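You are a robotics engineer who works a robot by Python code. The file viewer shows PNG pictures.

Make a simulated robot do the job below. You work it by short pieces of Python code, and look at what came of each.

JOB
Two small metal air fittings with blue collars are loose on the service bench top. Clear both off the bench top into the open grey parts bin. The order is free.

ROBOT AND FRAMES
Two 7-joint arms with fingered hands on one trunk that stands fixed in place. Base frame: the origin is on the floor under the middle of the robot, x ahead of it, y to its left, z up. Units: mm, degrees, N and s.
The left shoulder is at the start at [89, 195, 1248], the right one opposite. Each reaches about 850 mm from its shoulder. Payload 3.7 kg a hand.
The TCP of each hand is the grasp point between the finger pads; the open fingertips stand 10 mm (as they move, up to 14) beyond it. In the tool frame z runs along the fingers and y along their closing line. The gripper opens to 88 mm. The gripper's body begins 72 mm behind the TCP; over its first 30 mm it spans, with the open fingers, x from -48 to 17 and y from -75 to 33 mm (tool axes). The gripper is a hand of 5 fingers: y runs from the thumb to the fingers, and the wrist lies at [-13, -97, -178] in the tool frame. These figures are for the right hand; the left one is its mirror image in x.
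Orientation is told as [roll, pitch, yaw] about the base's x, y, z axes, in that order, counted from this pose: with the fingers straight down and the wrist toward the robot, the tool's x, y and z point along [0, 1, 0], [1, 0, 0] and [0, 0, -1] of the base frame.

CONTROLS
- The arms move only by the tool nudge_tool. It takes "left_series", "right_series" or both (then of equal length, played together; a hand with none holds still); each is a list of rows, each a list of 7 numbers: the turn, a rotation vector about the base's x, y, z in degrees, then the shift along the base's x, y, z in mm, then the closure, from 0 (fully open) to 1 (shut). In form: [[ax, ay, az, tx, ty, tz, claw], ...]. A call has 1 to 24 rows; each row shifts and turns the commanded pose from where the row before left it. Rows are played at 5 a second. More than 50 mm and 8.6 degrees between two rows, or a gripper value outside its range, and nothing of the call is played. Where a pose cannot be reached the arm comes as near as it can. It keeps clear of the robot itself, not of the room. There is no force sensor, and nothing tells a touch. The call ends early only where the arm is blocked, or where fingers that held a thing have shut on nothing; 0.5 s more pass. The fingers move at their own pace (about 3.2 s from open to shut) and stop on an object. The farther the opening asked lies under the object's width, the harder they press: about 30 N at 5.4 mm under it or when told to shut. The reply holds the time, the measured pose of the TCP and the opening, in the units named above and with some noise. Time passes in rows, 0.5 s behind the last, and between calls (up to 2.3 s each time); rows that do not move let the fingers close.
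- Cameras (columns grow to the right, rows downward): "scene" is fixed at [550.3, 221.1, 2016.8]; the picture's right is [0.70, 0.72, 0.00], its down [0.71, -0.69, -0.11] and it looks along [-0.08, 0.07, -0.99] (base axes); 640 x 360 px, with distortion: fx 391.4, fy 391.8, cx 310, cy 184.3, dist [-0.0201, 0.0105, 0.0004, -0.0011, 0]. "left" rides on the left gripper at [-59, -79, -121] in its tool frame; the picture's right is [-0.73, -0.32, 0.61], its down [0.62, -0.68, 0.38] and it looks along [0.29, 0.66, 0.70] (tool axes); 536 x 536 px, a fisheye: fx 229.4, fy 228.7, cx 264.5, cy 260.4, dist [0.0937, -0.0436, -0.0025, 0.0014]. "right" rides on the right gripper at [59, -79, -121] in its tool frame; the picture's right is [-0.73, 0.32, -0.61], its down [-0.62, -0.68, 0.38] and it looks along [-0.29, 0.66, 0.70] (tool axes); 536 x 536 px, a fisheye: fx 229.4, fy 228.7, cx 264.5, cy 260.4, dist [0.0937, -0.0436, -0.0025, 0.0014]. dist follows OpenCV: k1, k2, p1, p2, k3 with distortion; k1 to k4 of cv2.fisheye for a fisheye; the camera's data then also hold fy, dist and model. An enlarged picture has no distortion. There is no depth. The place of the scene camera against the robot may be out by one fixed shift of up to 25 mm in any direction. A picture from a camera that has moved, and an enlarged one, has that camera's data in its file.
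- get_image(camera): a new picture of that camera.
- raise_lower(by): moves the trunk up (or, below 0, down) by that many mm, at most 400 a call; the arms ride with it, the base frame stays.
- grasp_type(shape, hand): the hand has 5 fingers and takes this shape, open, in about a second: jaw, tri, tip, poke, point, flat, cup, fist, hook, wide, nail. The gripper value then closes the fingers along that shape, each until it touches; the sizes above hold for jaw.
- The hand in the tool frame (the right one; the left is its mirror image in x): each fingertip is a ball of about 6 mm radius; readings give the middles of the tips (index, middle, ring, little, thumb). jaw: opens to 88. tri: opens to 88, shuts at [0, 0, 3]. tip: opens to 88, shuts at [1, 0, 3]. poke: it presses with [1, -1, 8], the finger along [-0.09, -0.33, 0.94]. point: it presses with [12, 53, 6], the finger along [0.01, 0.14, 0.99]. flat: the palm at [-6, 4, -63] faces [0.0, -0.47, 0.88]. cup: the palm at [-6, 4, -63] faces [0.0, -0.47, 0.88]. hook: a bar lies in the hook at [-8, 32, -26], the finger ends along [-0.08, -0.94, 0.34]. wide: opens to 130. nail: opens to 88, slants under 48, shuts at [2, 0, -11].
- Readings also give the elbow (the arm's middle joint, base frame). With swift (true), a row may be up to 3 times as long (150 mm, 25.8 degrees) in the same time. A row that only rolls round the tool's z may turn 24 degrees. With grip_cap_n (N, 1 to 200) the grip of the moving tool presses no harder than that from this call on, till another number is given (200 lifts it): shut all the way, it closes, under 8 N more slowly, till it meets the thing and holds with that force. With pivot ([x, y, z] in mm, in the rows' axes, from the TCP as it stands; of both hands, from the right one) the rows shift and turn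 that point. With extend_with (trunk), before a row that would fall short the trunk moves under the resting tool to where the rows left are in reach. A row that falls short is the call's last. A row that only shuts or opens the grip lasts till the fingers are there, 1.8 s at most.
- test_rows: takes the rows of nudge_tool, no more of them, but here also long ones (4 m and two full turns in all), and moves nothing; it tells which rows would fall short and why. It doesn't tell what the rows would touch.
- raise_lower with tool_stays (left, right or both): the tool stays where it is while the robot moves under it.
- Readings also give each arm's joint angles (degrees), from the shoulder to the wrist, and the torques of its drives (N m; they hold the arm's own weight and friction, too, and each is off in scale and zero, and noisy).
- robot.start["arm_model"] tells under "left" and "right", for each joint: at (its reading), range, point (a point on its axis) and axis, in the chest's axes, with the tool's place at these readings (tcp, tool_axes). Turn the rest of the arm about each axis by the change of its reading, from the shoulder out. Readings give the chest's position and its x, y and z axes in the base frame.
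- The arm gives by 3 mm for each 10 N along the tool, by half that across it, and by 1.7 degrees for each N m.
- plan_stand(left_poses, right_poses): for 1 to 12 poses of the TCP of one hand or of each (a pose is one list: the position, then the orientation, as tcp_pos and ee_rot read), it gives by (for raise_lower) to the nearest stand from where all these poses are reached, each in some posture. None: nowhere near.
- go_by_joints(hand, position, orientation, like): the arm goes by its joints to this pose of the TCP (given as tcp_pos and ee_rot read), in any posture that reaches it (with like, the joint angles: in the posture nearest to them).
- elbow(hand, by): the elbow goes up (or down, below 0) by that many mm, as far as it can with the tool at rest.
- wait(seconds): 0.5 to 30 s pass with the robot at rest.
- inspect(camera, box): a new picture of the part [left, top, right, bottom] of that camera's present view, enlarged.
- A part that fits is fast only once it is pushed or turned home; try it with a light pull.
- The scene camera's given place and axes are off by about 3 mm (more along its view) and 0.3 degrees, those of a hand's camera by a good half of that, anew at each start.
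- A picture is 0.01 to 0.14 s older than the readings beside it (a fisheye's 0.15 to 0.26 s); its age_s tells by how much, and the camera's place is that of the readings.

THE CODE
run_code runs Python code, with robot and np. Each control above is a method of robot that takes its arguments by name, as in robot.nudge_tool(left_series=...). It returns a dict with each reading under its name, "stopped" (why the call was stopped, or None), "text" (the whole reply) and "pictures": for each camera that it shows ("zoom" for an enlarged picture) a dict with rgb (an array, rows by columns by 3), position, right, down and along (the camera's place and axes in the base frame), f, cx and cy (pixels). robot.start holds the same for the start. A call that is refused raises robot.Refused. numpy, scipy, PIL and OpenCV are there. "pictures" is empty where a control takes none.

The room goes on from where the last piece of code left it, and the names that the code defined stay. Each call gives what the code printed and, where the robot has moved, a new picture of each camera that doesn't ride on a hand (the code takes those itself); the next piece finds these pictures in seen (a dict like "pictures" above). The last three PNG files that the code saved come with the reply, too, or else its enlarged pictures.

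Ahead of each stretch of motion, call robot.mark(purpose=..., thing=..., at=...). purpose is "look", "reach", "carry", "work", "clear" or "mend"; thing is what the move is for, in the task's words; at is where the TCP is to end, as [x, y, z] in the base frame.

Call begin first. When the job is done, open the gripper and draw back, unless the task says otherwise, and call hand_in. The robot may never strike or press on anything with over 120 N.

Request:
begin()

```text
The code runs in /workdir/runs/start0.
clock: 0.0
left_tcp_pos: [360.1, 476.0, 1268.7]
left_ee_rot: [0.0, 0.0, 0.1]
left_finger_gap: 87.7
left_shape: jaw
left_fingertips: [[-5.2, 49.1, 1.7], [8.8, 49.9, 3.5], [22.6, 50.4, -0.1], [36.2, 47.8, -16.2], [0.4, -50.0, 1.3]]
left_joint angles: [0.7, 75.7, 62.1, 114.8, 87.7, -110.1, 12.8]
left_joint torques: [4.97, 12.97, 4.74, -0.41, 0.05, 0.48, 0.14]
left_elbow: [95.8, 522.6, 1188.0]
right_tcp_pos: [532.3, -193.5, 922.5]
right_ee_rot: [0.1, 0.0, 0.0]
right_finger_gap: 87.7
right_shape: jaw
right_fingertips: [[5.3, 49.7, 2.5], [-9.0, 50.2, 3.4], [-23.0, 50.5, -0.3], [-36.1, 47.5, -15.5], [-0.4, -49.7, 1.2]]
right_joint angles: [18.5, 11.7, -5.6, 119.0, 8.0, -91.8, 10.4]
right_joint torques: [9.45, 2.32, 1.49, 6.54, 0.08, 0.44, 0.01]
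right_elbow: [180.4, -257.6, 932.4]
trunk travel left (down, up): [-266.0, 149.0]
chest position: [68.4, -0.4, 1251.0]
chest axes: [[0.9916, 0.0, -0.1291], [0.0, 1.0, 0.0], [0.1291, 0.0, 0.9916]]
at 0 s; pictures: scene
```

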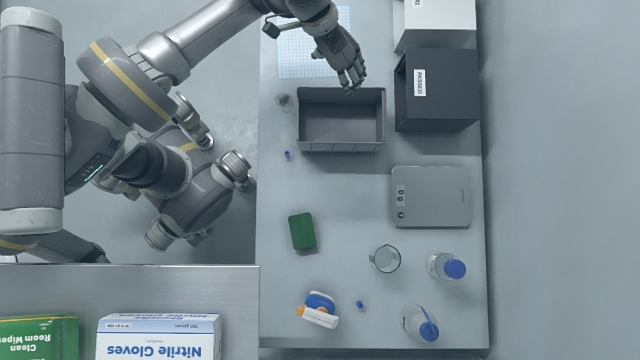

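```python
from PIL import Image
import numpy as np
print(robot.start.keys())
print(robot.start['arm_model'])
def save(p,name,scale=1):
    im=Image.fromarray(np.asarray(p['rgb']).astype(np.uint8))
    if scale!=1: im=im.resize((int(im.width*scale),int(im.height*scale)),Image.LANCZOS)
    im.save(name)
r=robot.get_image(camera='scene'); sc=r['pictures']['scene']
print({k:v for k,v in sc.items() if k!='rgb'})
save(sc,'scene.png',2)
r=robot.inspect(camera='scene',box=[260,130,320,180]); z1=r['pictures']['zoom']; save(z1,'z1.png')
print({k:v for k,v in z1.items() if k!='rgb'}, z1['rgb'].shape)
r=robot.inspect(camera='scene',box=[330,280,390,330]); z2=r['pictures']['zoom']; save(z2,'z2.png')
```

```text
dict_keys(['stopped', 'text', 'clock', 'left_tcp_pos', 'left_ee_rot', 'left_finger_gap', 'left_shape', 'left_fingertips', 'left_joint angles', 'left_joint torques', 'left_elbow', 'right_tcp_pos', 'right_ee_rot', 'right_finger_gap', 'right_shape', 'right_fingertips', 'right_joint angles', 'right_joint torques', 'right_elbow', 'trunk travel left (down, up)', 'chest position', 'chest axes', 'pictures', 'arm_model'])
{'left': {'at': [0.72, 75.74, 62.07, 114.76, 87.72, -110.05, 12.79], 'range': [[-66.0, 170.0], [-23.0, 147.0], [-147.0, 147.0], [2.0, 144.0], [-164.0, 164.0], [-115.0, 115.0], [-172.0, 172.0]], 'point': [[20.0, 125.0, 0.0], [20.0, 195.0, 0.0], [20.3, 291.8, -24.6], [34.8, 524.1, -56.1], [81.3, 532.7, 35.1], [167.8, 489.2, 220.2], [206.3, 489.2, 180.9]], 'axis': [[0.0, -1.0, 0.0], [0.9999, 0.0, 0.0126], [-0.0031, -0.9692, 0.2463], [0.8892, -0.1154, -0.4427], [-0.4141, 0.2083, -0.8861], [-0.159, -0.9751, -0.1549], [-0.6999, 0.0006, 0.7143]], 'slides': [False, False, False, False, False, False, False], 'tcp': [286.8, 476.5, 56.4], 'tool_axes': [[0.0008, 1.0, -0.0001], [0.9916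, -0.0008, 0.1291], [0.1291, -0.0002, -0.9916]]}, 'right': {'at': [18.53, 11.66, -5.58, 118.98, 7.96, -91.8, 10.45], 'range': [[-66.0, 170.0], [-23.0, 147.0], [-147.0, 147.0], [2.0, 144.0], [-164.0, 164.0], [-115.0, 115.0], [-172.0, 172.0]], 'point': [[20.0, -125.0, 0.0], [20.0, -195.0, 0.0], [51.1, -215.2, -92.7], [152.1, -259.4, -300.1], [240.9, -245.5, -250.3], [383.0, -207.6, -101.9], [421.5, -207.6, -141.2]], 'axis': [[0.0, -1.0, 0.0], [-0.9481, 0.0, -0.3179], [0.3113, -0.202, -0.9286], [0.0283, -0.9747, 0.2216], [0.6801, 0.1812, 0.7103], [0.1295, -0.9834, 0.1269], [0.6998, 0.0, -0.7143]], 'slides': [False, False, False, False, False, False, False], 'tcp': [502.0, -195.0, -265.8], 'tool_axes': [[0.0, 1.0, 0.0], [0.9916, 0.0, 0.129], [0.129, 0.0, -0.9916]]}}
{'position': array([ 550.3,  221.1, 2016.8]), 'right': array([0.6985, 0.7157, 0.    ]), 'down': array([ 0.7116, -0.6945, -0.1066]), 'along': array([-0.0763,  0.0745, -0.9943]), 'f': 391.4, 'cx': 310.0, 'cy': 184.3, 'fy': 391.8, 'dist': array([-0.0201,  0.0105,  0.0004, -0.0011,  0.    ]), 'model': 'radial', 'age_s': 0.113}
{'position': array([ 550.3,  221.1, 2016.8]), 'right': array([0.6985, 0.7157, 0.    ]), 'down': array([ 0.7116, -0.6945, -0.1066]), 'along': array([-0.0763,  0.0745, -0.9943]), 'f': 2804.5, 'cx': 463.2, 'cy': 389.1, 'age_s': 0.113} (358, 640, 3)
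at 0 s; pictures: scene.png, z1.png, z2.png
```

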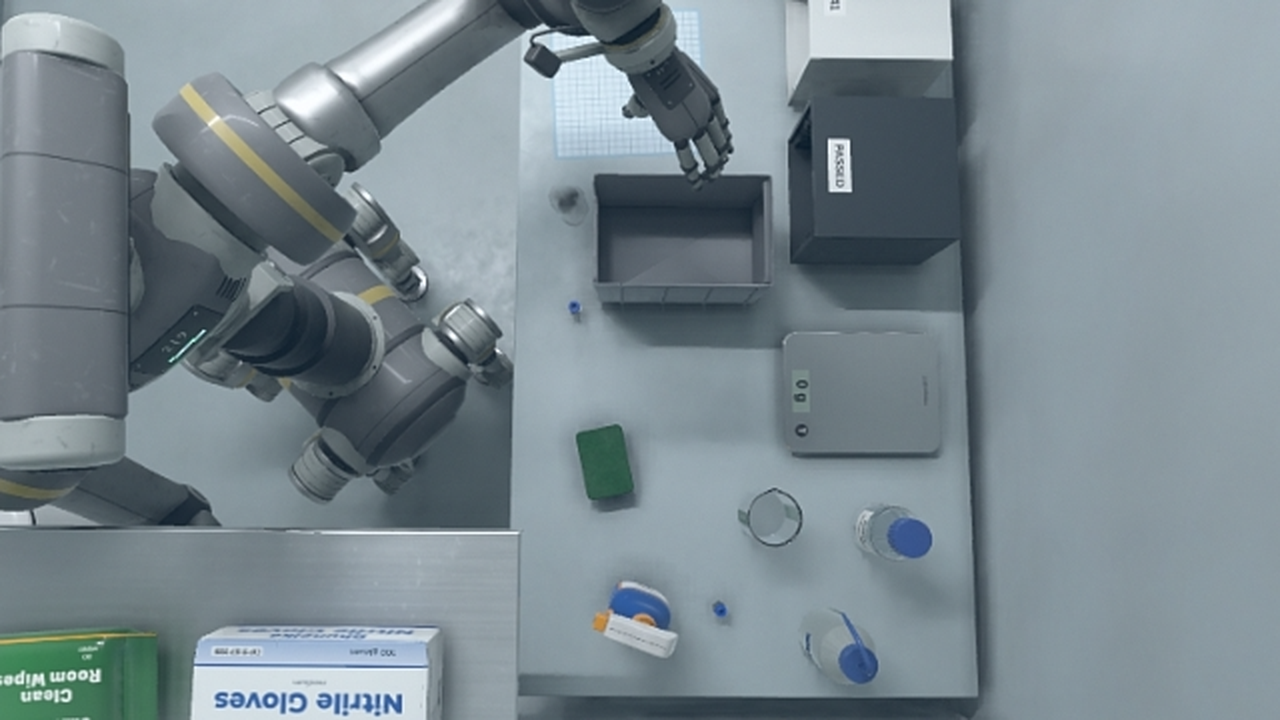

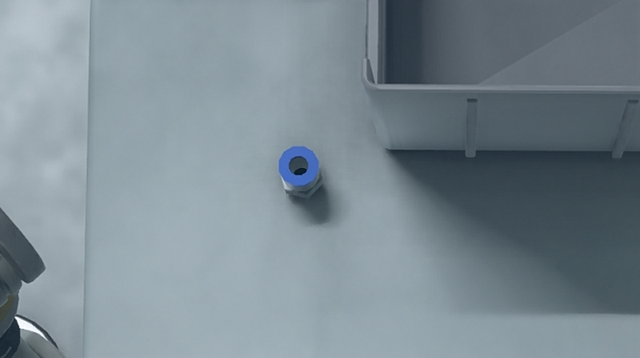

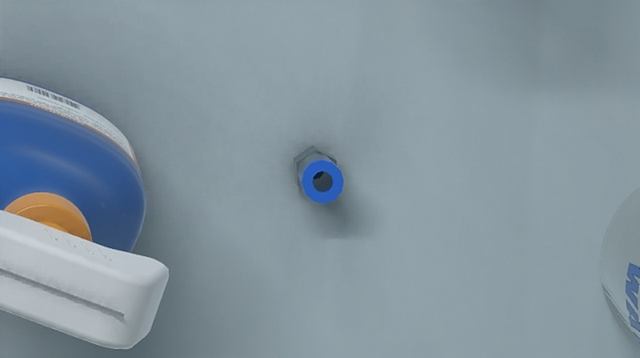

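```python
L0=robot.get_image(camera='left')['pictures']['left']; R0=robot.get_image(camera='right')['pictures']['right']
save(L0,'L0.png',2); save(R0,'R0.png',2)
for p in (L0,R0): print({k:v for k,v in p.items() if k!='rgb'})
print({k:v for k,v in z2.items() if k!='rgb'})
```

```text
{'position': array([ 280.1,  418.8, 1390.4]), 'right': array([-0.324 , -0.7254, -0.6073]), 'down': array([-0.6805,  0.6246, -0.3832]), 'along': array([ 0.6573,  0.2891, -0.696 ]), 'f': 229.4, 'cx': 264.5, 'cy': 260.4, 'fy': 228.7, 'dist': array([ 0.0937, -0.0436, -0.0025,  0.0014]), 'model': 'fisheye', 'age_s': 0.214}
{'position': array([ 452.9, -135.9, 1043.1]), 'right': array([ 0.3232, -0.7255,  0.6076]), 'down': array([-0.6815, -0.6239, -0.3824]), 'along': array([ 0.6565, -0.2905, -0.6961]), 'f': 229.4, 'cx': 264.5, 'cy': 260.4, 'fy': 228.7, 'dist': array([ 0.0937, -0.0436, -0.0025,  0.0014]), 'model': 'fisheye', 'age_s': 0.177}
{'position': array([ 550.3,  221.1, 2016.8]), 'right': array([0.6985, 0.7157, 0.    ]), 'down': array([ 0.7116, -0.6945, -0.1066]), 'along': array([-0.0763,  0.0745, -0.9943]), 'f': 2785.8, 'cx': -37.3, 'cy': -681.0, 'age_s': 0.113}
at 0 s; pictures: L0.png, R0.png
```

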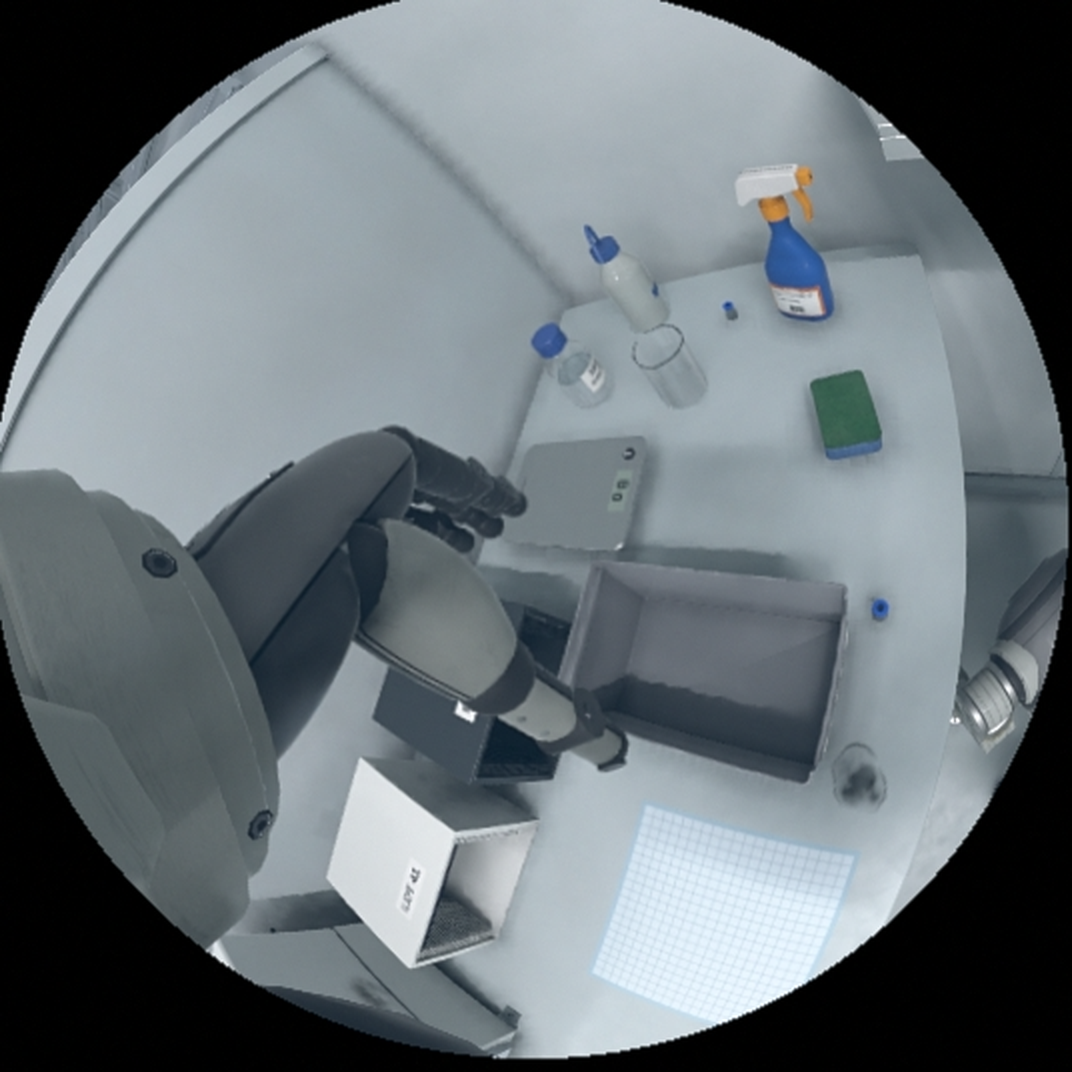

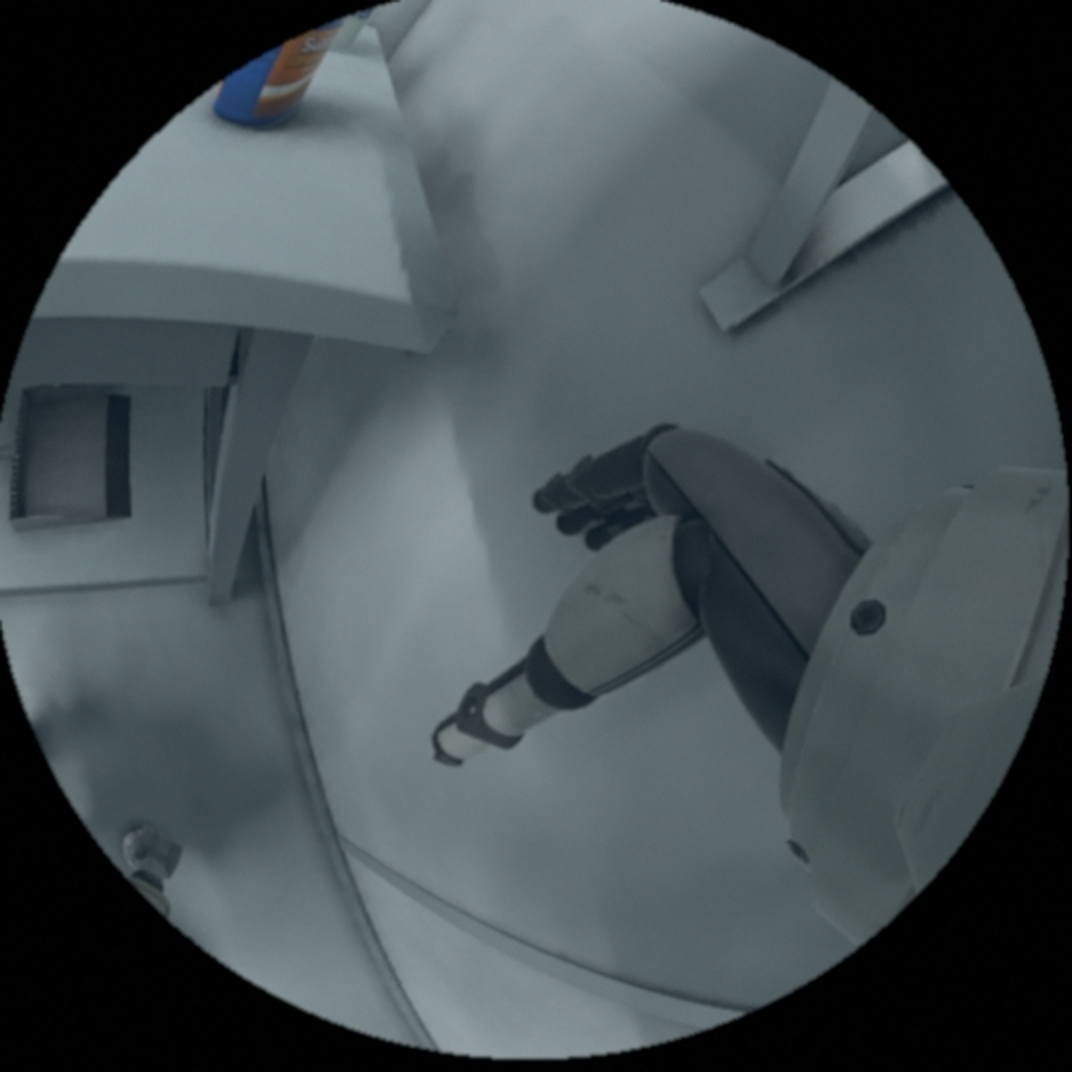

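```python
import cv2
def ray(p,u,v):
    m=p.get('model')
    K=np.array([[p['f'],0,p['cx']],[0,p.get('fy',p['f']),p['cy']],[0,0,1.]])
    pt=np.array([[[u,v]]],float)
    if m=='fisheye':
        x,y=cv2.fisheye.undistortPoints(pt,K,np.array(p['dist'],float).reshape(4,1))[0,0]
    elif m=='radial':
        x,y=cv2.undistortPoints(pt,K,np.array(p['dist'],float))[0,0]
    else:
        x=(u-p['cx'])/p['f']; y=(v-p['cy'])/p.get('fy',p['f'])
    d=x*np.array(p['right'])+y*np.array(p['down'])+np.array(p['along'])
    return np.array(p['position'],float), d/np.linalg.norm(d)
def proj(p,X):
    X=np.atleast_2d(np.array(X,float))-p['position']
    c=np.stack([X@p['right'],X@p['down'],X@p['along']],1)
    m=p.get('model'); fy=p.get('fy',p['f'])
    if m=='fisheye':
        r=np.hypot(c[:,0],c[:,1]); th=np.arctan2(r,c[:,2]); k=p['dist']
        td=th*(1+k[0]*th**2+k[1]*th**4+k[2]*th**6+k[3]*th**8)
        x=c[:,0]/r*td; y=c[:,1]/r*td
    else:
        x=c[:,0]/c[:,2]; y=c[:,1]/c[:,2]
        if m=='radial':
            k=p['dist']; r2=x*x+y*y; s=1+k[0]*r2+k[1]*r2**2
            x,y=x*s+2*k[2]*x*y+k[3]*(r2+2*x*x), y*s+k[2]*(r2+2*y*y)+2*k[3]*x*y
    return np.stack([x*p['f']+p['cx'],y*fy+p['cy']],1)
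def tri(*rays):
    A=np.zeros((3,3));b=np.zeros(3)
    for o,d in rays:
        M=np.eye(3)-np.outer(d,d);A+=M;b+=M@o
    X=np.linalg.solve(A,b)
    return X,[round(float(np.linalg.norm(np.cross(X-o,d))),1) for o,d in rays]
def atz(p,u,v,z):
    o,d=ray(p,u,v); return o+d*(z-o[2])/d[2]
np.set_printoptions(precision=1,suppress=True)
l1=robot.inspect(camera='left',box=[410,275,470,335])['pictures']['zoom']; save(l1,'l1.png')
l2=robot.inspect(camera='left',box=[335,125,395,185])['pictures']['zoom']; save(l2,'l2.png')
l3=robot.inspect(camera='left',box=[270,260,450,420])['pictures']['zoom']; save(l3,'l3.png',2)
for p in (l1,l2,l3): print({k:(v.tolist() if hasattr(v,'tolist') else v) for k,v in p.items() if k!='rgb'},p['rgb'].shape)
```

```text
{'position': [280.1, 418.8, 1390.4], 'right': [-0.324, -0.7254, -0.6073], 'down': [-0.6805, 0.6246, -0.3832], 'along': [0.6573, 0.2891, -0.696], 'f': 1070.0, 'cx': -759.2, 'cy': -6.3, 'age_s': 0.214} (536, 536, 3)
{'position': [280.1, 418.8, 1390.4], 'right': [-0.324, -0.7254, -0.6073], 'down': [-0.6805, 0.6246, -0.3832], 'along': [0.6573, 0.2891, -0.696], 'f': 1416.0, 'cx': -455.3, 'cy': 1028.1, 'age_s': 0.214} (536, 536, 3)
{'position': [280.1, 418.8, 1390.4], 'right': [-0.324, -0.7254, -0.6073], 'down': [-0.6805, 0.6246, -0.3832], 'along': [0.6573, 0.2891, -0.696], 'f': 445.2, 'cx': -10.8, 'cy': 32.5, 'age_s': 0.214} (536, 536, 3)
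at 0 s; pictures: l1.png, l2.png, l3.png
```

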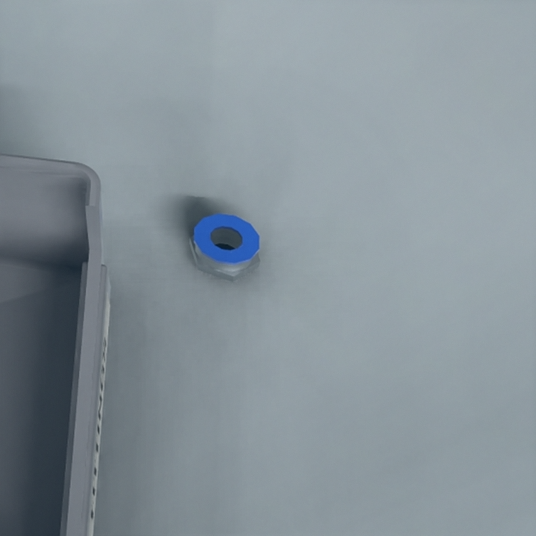

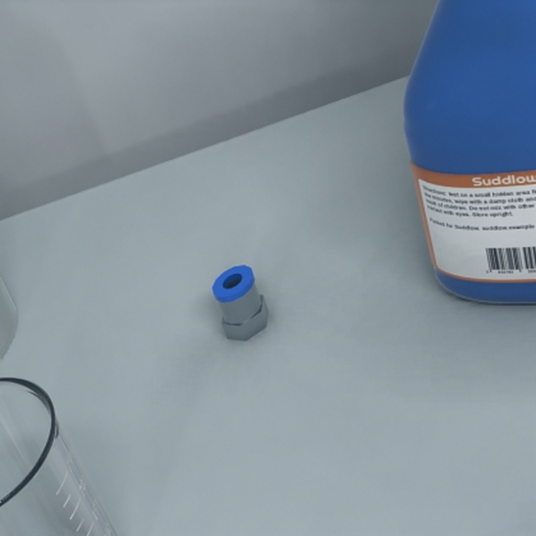

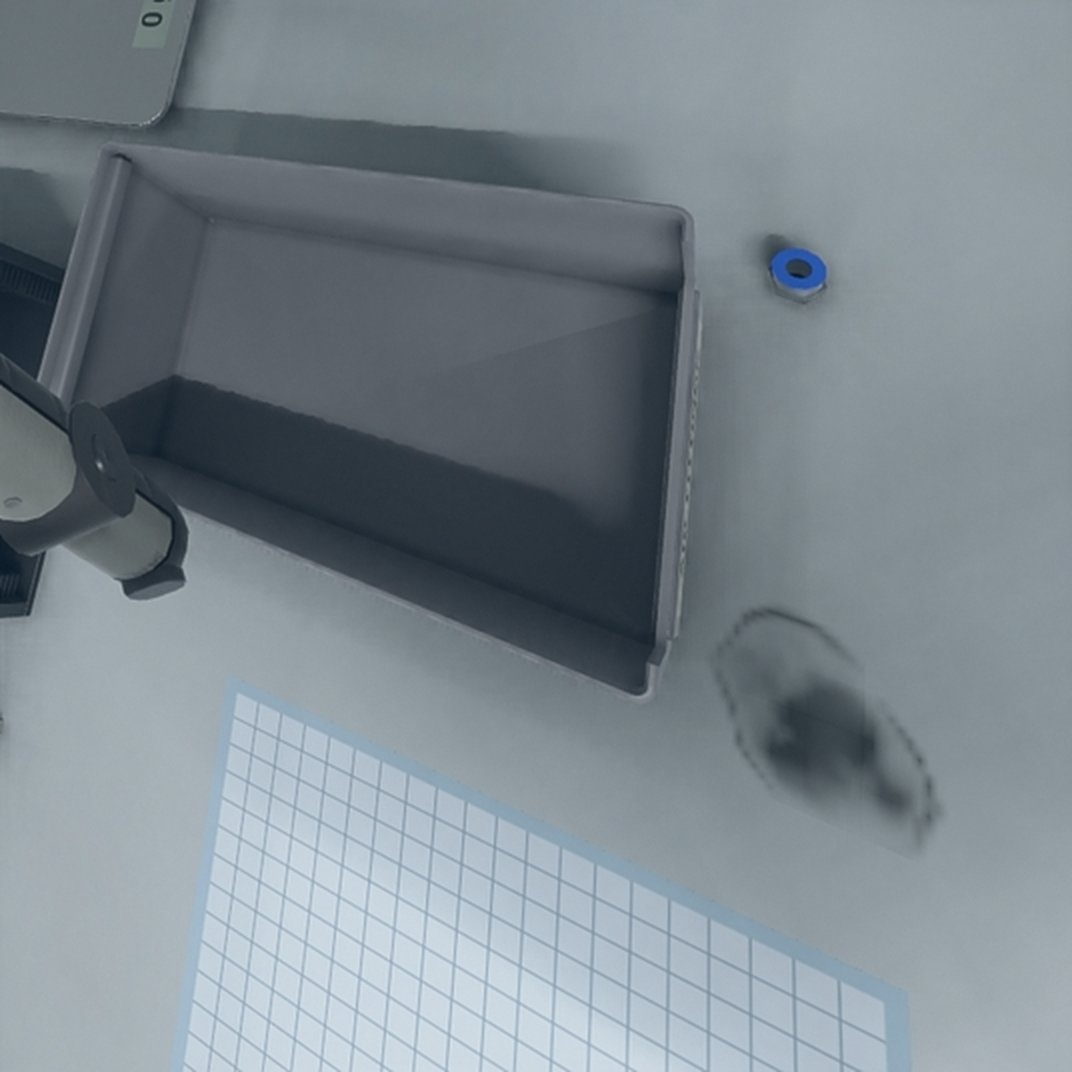

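```python
A,e=tri(ray(z1,299,165),ray(l1,226.5,238)); print('A top',A,e)
B,e=tri(ray(z2,322.5,181.5),ray(l2,232,281)); print('B top',B,e)
# diameters
print('dA', 41/z1['f']*((A-z1['position'])@z1['along']), 'dB',43/z2['f']*((B-z2['position'])@z2['along']))
s3=robot.inspect(camera='scene',box=[270,60,400,170])['pictures']['zoom']; save(s3,'s3.png',2)
s4=robot.inspect(camera='scene',box=[250,230,480,360])['pictures']['zoom']; save(s4,'s4.png',2)
s5=robot.inspect(camera='scene',box=[250,0,400,100])['pictures']['zoom']; save(s5,'s5.png',2)
```

```text
A top [353.6 326.  885.2] [4.9, 4.9]
B top [806.  173.3 905.3] [4.8, 4.8]
dA 16.782424616250843 dB 16.702253796852936
at 0 s; pictures: s3.png, s4.png, s5.png
```

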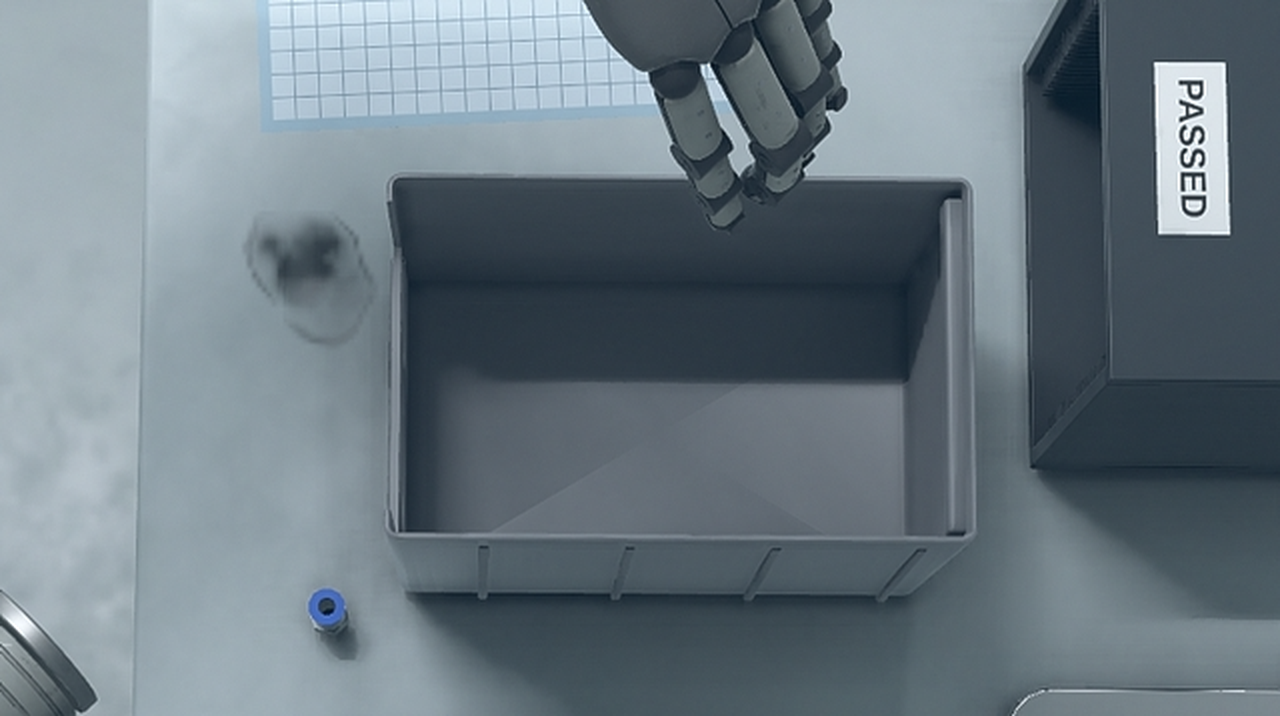

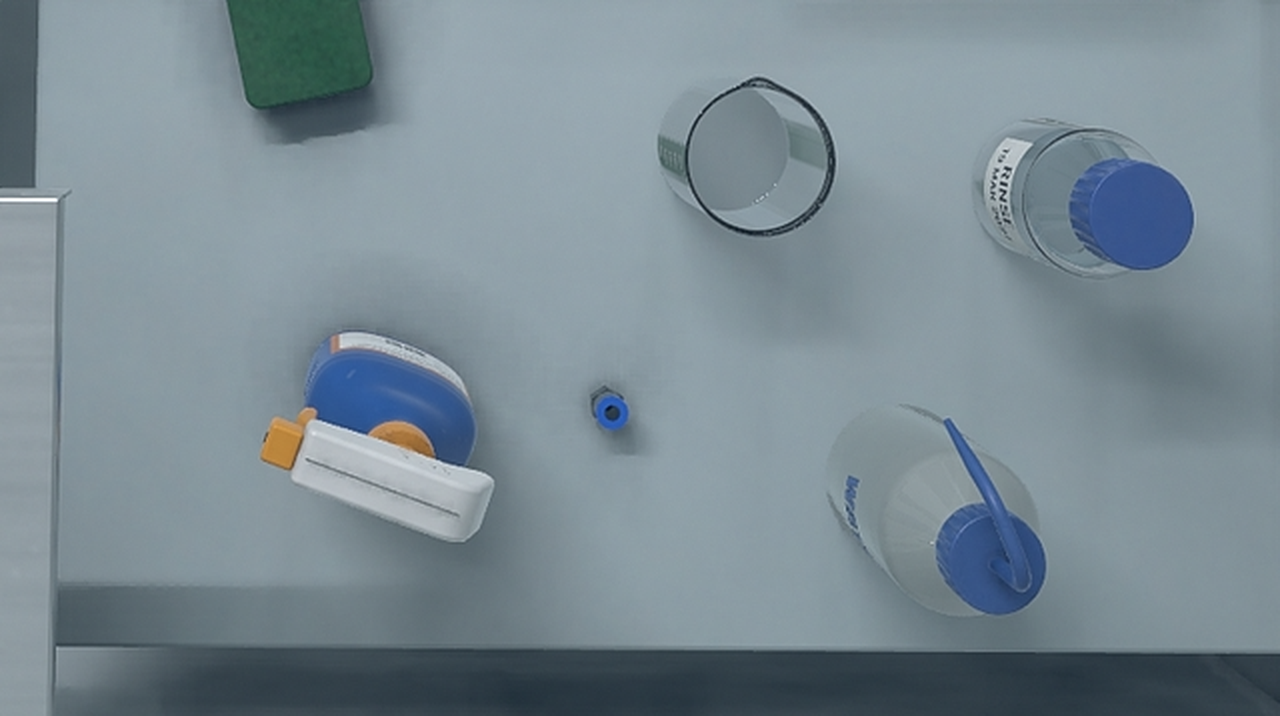

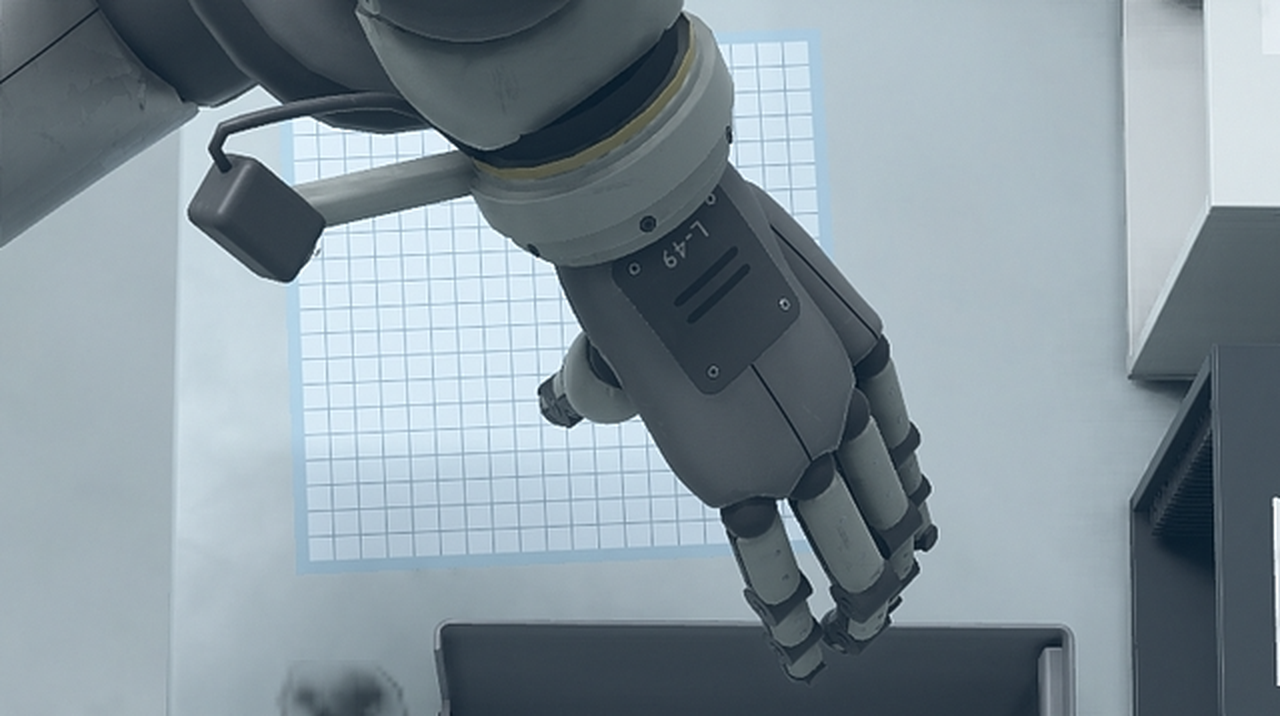

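```python
l4=robot.inspect(camera='left',box=[280,385,440,520])['pictures']['zoom']; save(l4,'l4.png',2)
l5=robot.inspect(camera='left',box=[250,70,470,290])['pictures']['zoom']; save(l5,'l5.png',2)
s6=robot.inspect(camera='scene',box=[250,150,490,290])['pictures']['zoom']; save(s6,'s6.png',2)
for X in ([409.2,470.8,1267],[410,484.8,1265.2],[310.1,476.4,1267.4],[280.1,418.8,1390.4]): print(proj(s5,X)*2)
```

```text
[[819.1 619.5]]
[[855.9 589.9]]
[[584.5 361.6]]
[[331.8 204.9]]
at 0 s; pictures: l4.png, l5.png, s6.png
```

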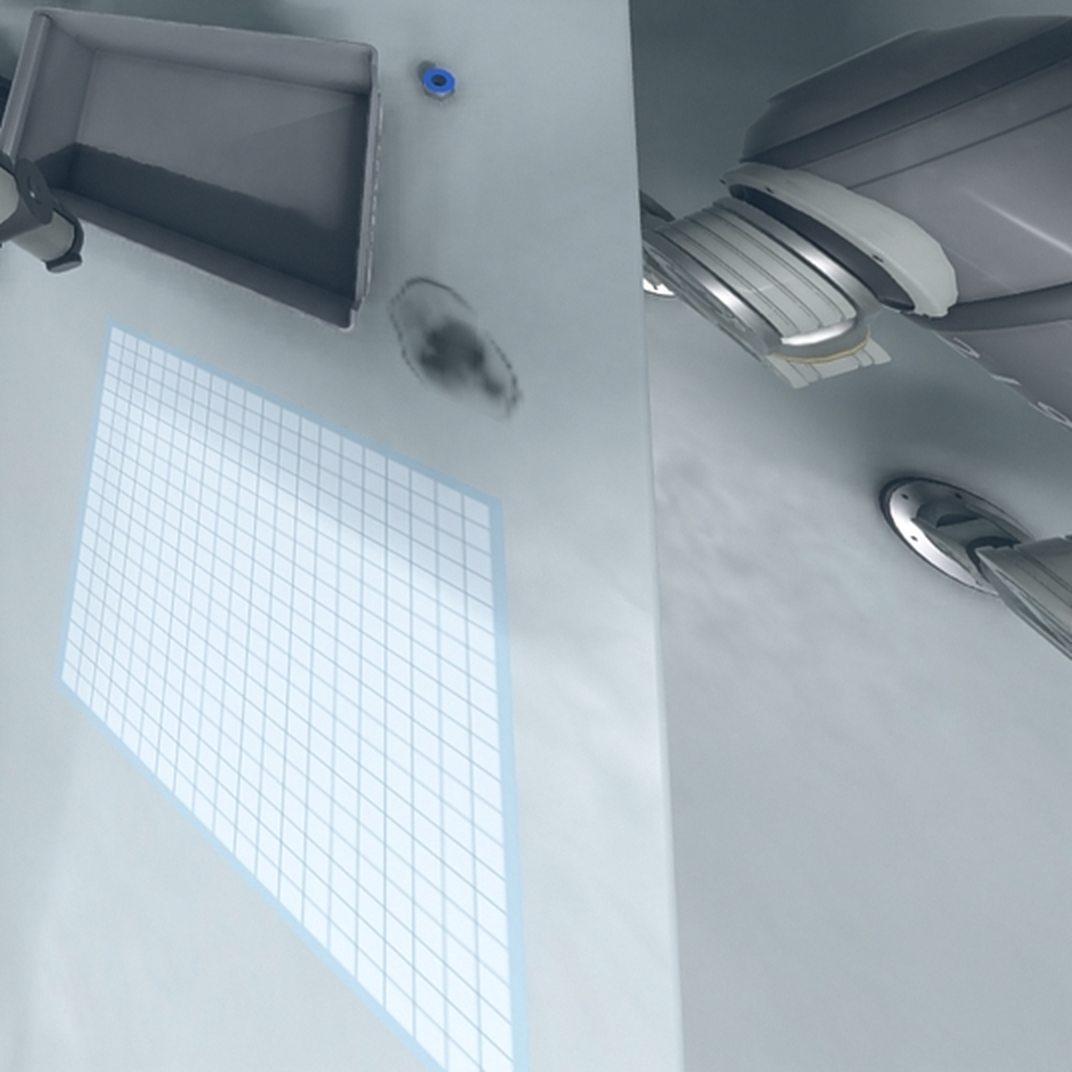

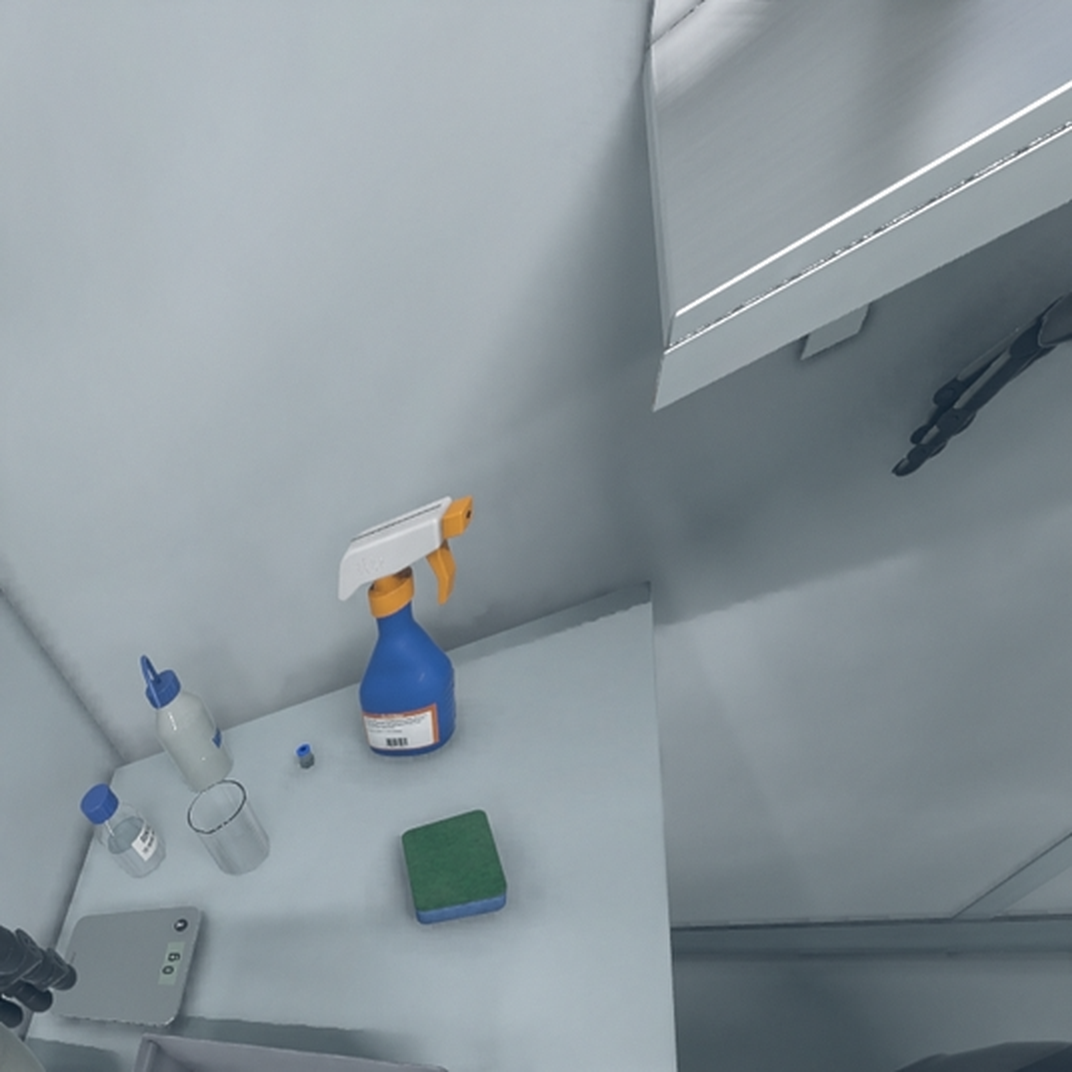

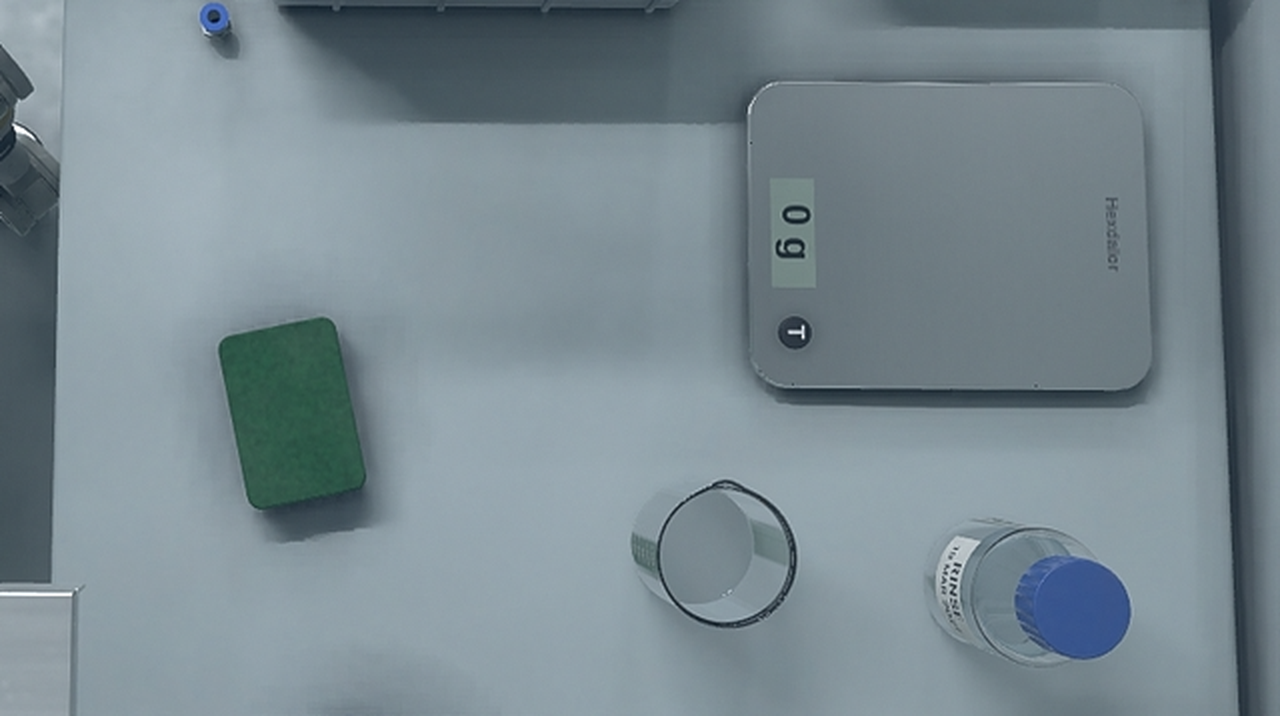

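```python
from scipy.optimize import least_squares
from scipy.spatial.transform import Rotation as Rot
h=lambda u,v:((u+.5)/2-.5,(v+.5)/2-.5)
obs={
'A':[(z1,(299,165)),(l1,(226.5,238))],
'B':[(z2,(322.5,181.5)),(l2,(232,281))],
'M1':[(s3,h(263,132)),(l3,h(905,991))],
'M2':[(s5,h(820,30)),(l4,h(55,684))],
'C2':[(sc,h(978,696)),(l5,h(115,768))],
'T':[(s6,h(795,332)),(l5,h(181,925))],
'shelf':[(s6,h(77,592)),(l5,h(677,316))],
'nozzle':[(s4,h(264,438)),(l5,h(468,513))],
'cap':[(s4,h(1140,215)),(l5,h(95,797))],
'bin1':[(s3,h(392,535)),(l3,h(688,212))],
'bin2':[(s3,h(972,538)),(l3,h(106,147))],
'bin3':[(s3,h(394,177)),(l3,h(648,696))],
}
def adj(p,x):
    q=dict(p); R=Rot.from_rotvec(np.radians(x[3:6]))
    q['position']=p['position']+x[:3]
    for k in ('right','down','along'): q[k]=R.apply(np.array(p[k]))
    return q
def solve(x):
    P={};res=[]
    for k,((ps,us),(pl,ul)) in obs.items():
        r1=ray(adj(ps,x[:6]),*us); r2=ray(adj(pl,x[6:12]),*ul)
        X,_=tri(r1,r2); P[k]=X
        n=np.cross(r1[1],r2[1]); n/=np.linalg.norm(n)
        res.append((r1[0]-r2[0])@n/(0.5 if k in 'AB' else 1.5))
    return P,res
def f(x):
    P,res=solve(x)
    res+=[(P['A'][2]-P['B'][2])/2,(P['M1'][2]-P['M2'][2])/3,(P['M1'][2]-P['C2'][2])/5]
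    res+=list((proj(adj(s5,x[:6]),[310.1,476.4,1267.4])[0]*2-[560,400])/8)
    res+=list((proj(adj(s5,x[:6]),[409.2,470.8,1267])[0]*2-[801,661])/8)
    res+=list(x[:3]/15)+list(x[3:6]/0.3)+list(x[6:9]/2)+list(x[9:12]/0.2)
    return np.array(res)
s=least_squares(f,np.zeros(12)); print(s.x, s.fun)
P,_=solve(s.x)
for k in P: print(k,P[k])
xs=s.x[:6].copy(); xl=s.x[6:].copy()
```

```text
[-4.7  6.2 -0.8  0.4  0.  -0.2  0.4 -0.4 -0.2 -0.2  0.   0.1] [ 0.3  0.2  0.6  0.2  0.1 -0.  -1.1  0.9 -1.1 -0.6  0.2 -0.3  0.4  0.
 -0.6  0.3  0.4 -0.3 -0.1 -0.3  0.4 -0.1  1.4  0.1 -0.8  0.2 -0.2 -0.1
 -0.9  0.   0.5]
A [351.8 334.  919.6]
B [795.  182.7 918.8]
M1 [169.1 469.  895.7]
M2 [151.1 796.  895.5]
C2 [1131.   353.6  898.5]
T [701.5 439.2 915.8]
shelf [ 530.5  103.7 1205.6]
nozzle [ 658.1   82.2 1111.4]
cap [ 873.2  417.3 1038.6]
bin1 [ 366.3  362.3 1020.1]
bin2 [ 529.7  527.8 1017.9]
bin3 [ 263.   465.  1025.9]
at 0 s; pictures: none, as the robot has not moved
```

```python
S=lambda p:adj(p,xs); Lc=lambda p:adj(p,xl)
print('beaker rim',tri(ray(S(s4),*h(760,158)),ray(Lc(l5),*h(217,807))))
print('beaker base',atz(S(s4),*h(728,148),896))
print('wash cap',tri(ray(S(s4),*h(998,567)),ray(Lc(l5),*h(160,681))))
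for u in [(305,420),(492,478),(462,542),(293,478),(262,456)]: print('head',atz(S(s4),*h(*u),1122))
for u in [(305,390),(477,430)]: print('shoulder',atz(S(s4),*h(*u),985))
for u in [(345,333),(400,342),(455,372)]: print('base',atz(S(s4),*h(*u),900))
for u in [(372,750),(405,756),(440,750),(455,730)]: print('baseL',atz(Lc(l5),*h(*u),898))
for u in [(220,338),(333,318),(366,486),(253,509)]: print('sponge',atz(S(s6),*h(*u),925))
for u in [(520,533),(0,533),(518,719)]: print('shelf',atz(S(sc),*h(*u),1205))
# shelf underside
o,d=ray(Lc(l5),*h(654,411)); t=np.linalg.norm(P['shelf'][:2]-o[:2])/np.linalg.norm(d[:2]); print('shelf low',o+t*d)
s7=robot.inspect(camera='scene',box=[0,0,320,180])['pictures']['zoom']; save(s7,'s7.png',2)
s8=robot.inspect(camera='scene',box=[0,180,180,290])['pictures']['zoom']; save(s8,'s8.png',2)
l6=robot.inspect(camera='left',box=[300,70,430,210])['pictures']['zoom']; save(l6,'l6.png',2)
```

```text
beaker rim (array([745.4, 318.3, 988.3]), [0.7, 0.7])
beaker base [748.4 319.  896. ]
wash cap (array([ 924.7,  260.5, 1060.1]), [0.6, 0.6])
head [ 662.9  100.2 1122. ]
head [ 732.4  138.1 1122. ]
head [ 741.6  111.8 1122. ]
head [ 675.8   80.7 1122. ]
head [ 660.8   77.9 1122. ]
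shoulder [671.1  90.3 985. ]
shoulder [740.7 134.8 985. ]
base [675.6 113.3 900. ]
base [698.4 130.1 900. ]
base [728.6 139.5 900. ]
baseL [735.3 137.3 898. ]
baseL [694.8 128.6 898. ]
baseL [669.4 108.7 898. ]
baseL [677.9  84.1 898. ]
sponge [482.4 211.4 925. ]
sponge [517.8 262.9 925. ]
sponge [595. 212. 925.]
sponge [560.9 159.9 925. ]
shelf [ 531.1  103.4 1205. ]
shelf [ 158.9 -275.5 1205. ]
shelf [ 661.3  -24.  1205. ]
shelf low [ 530.7  103.9 1173.5]
at 0 s; pictures: s7.png, s8.png, l6.png
```

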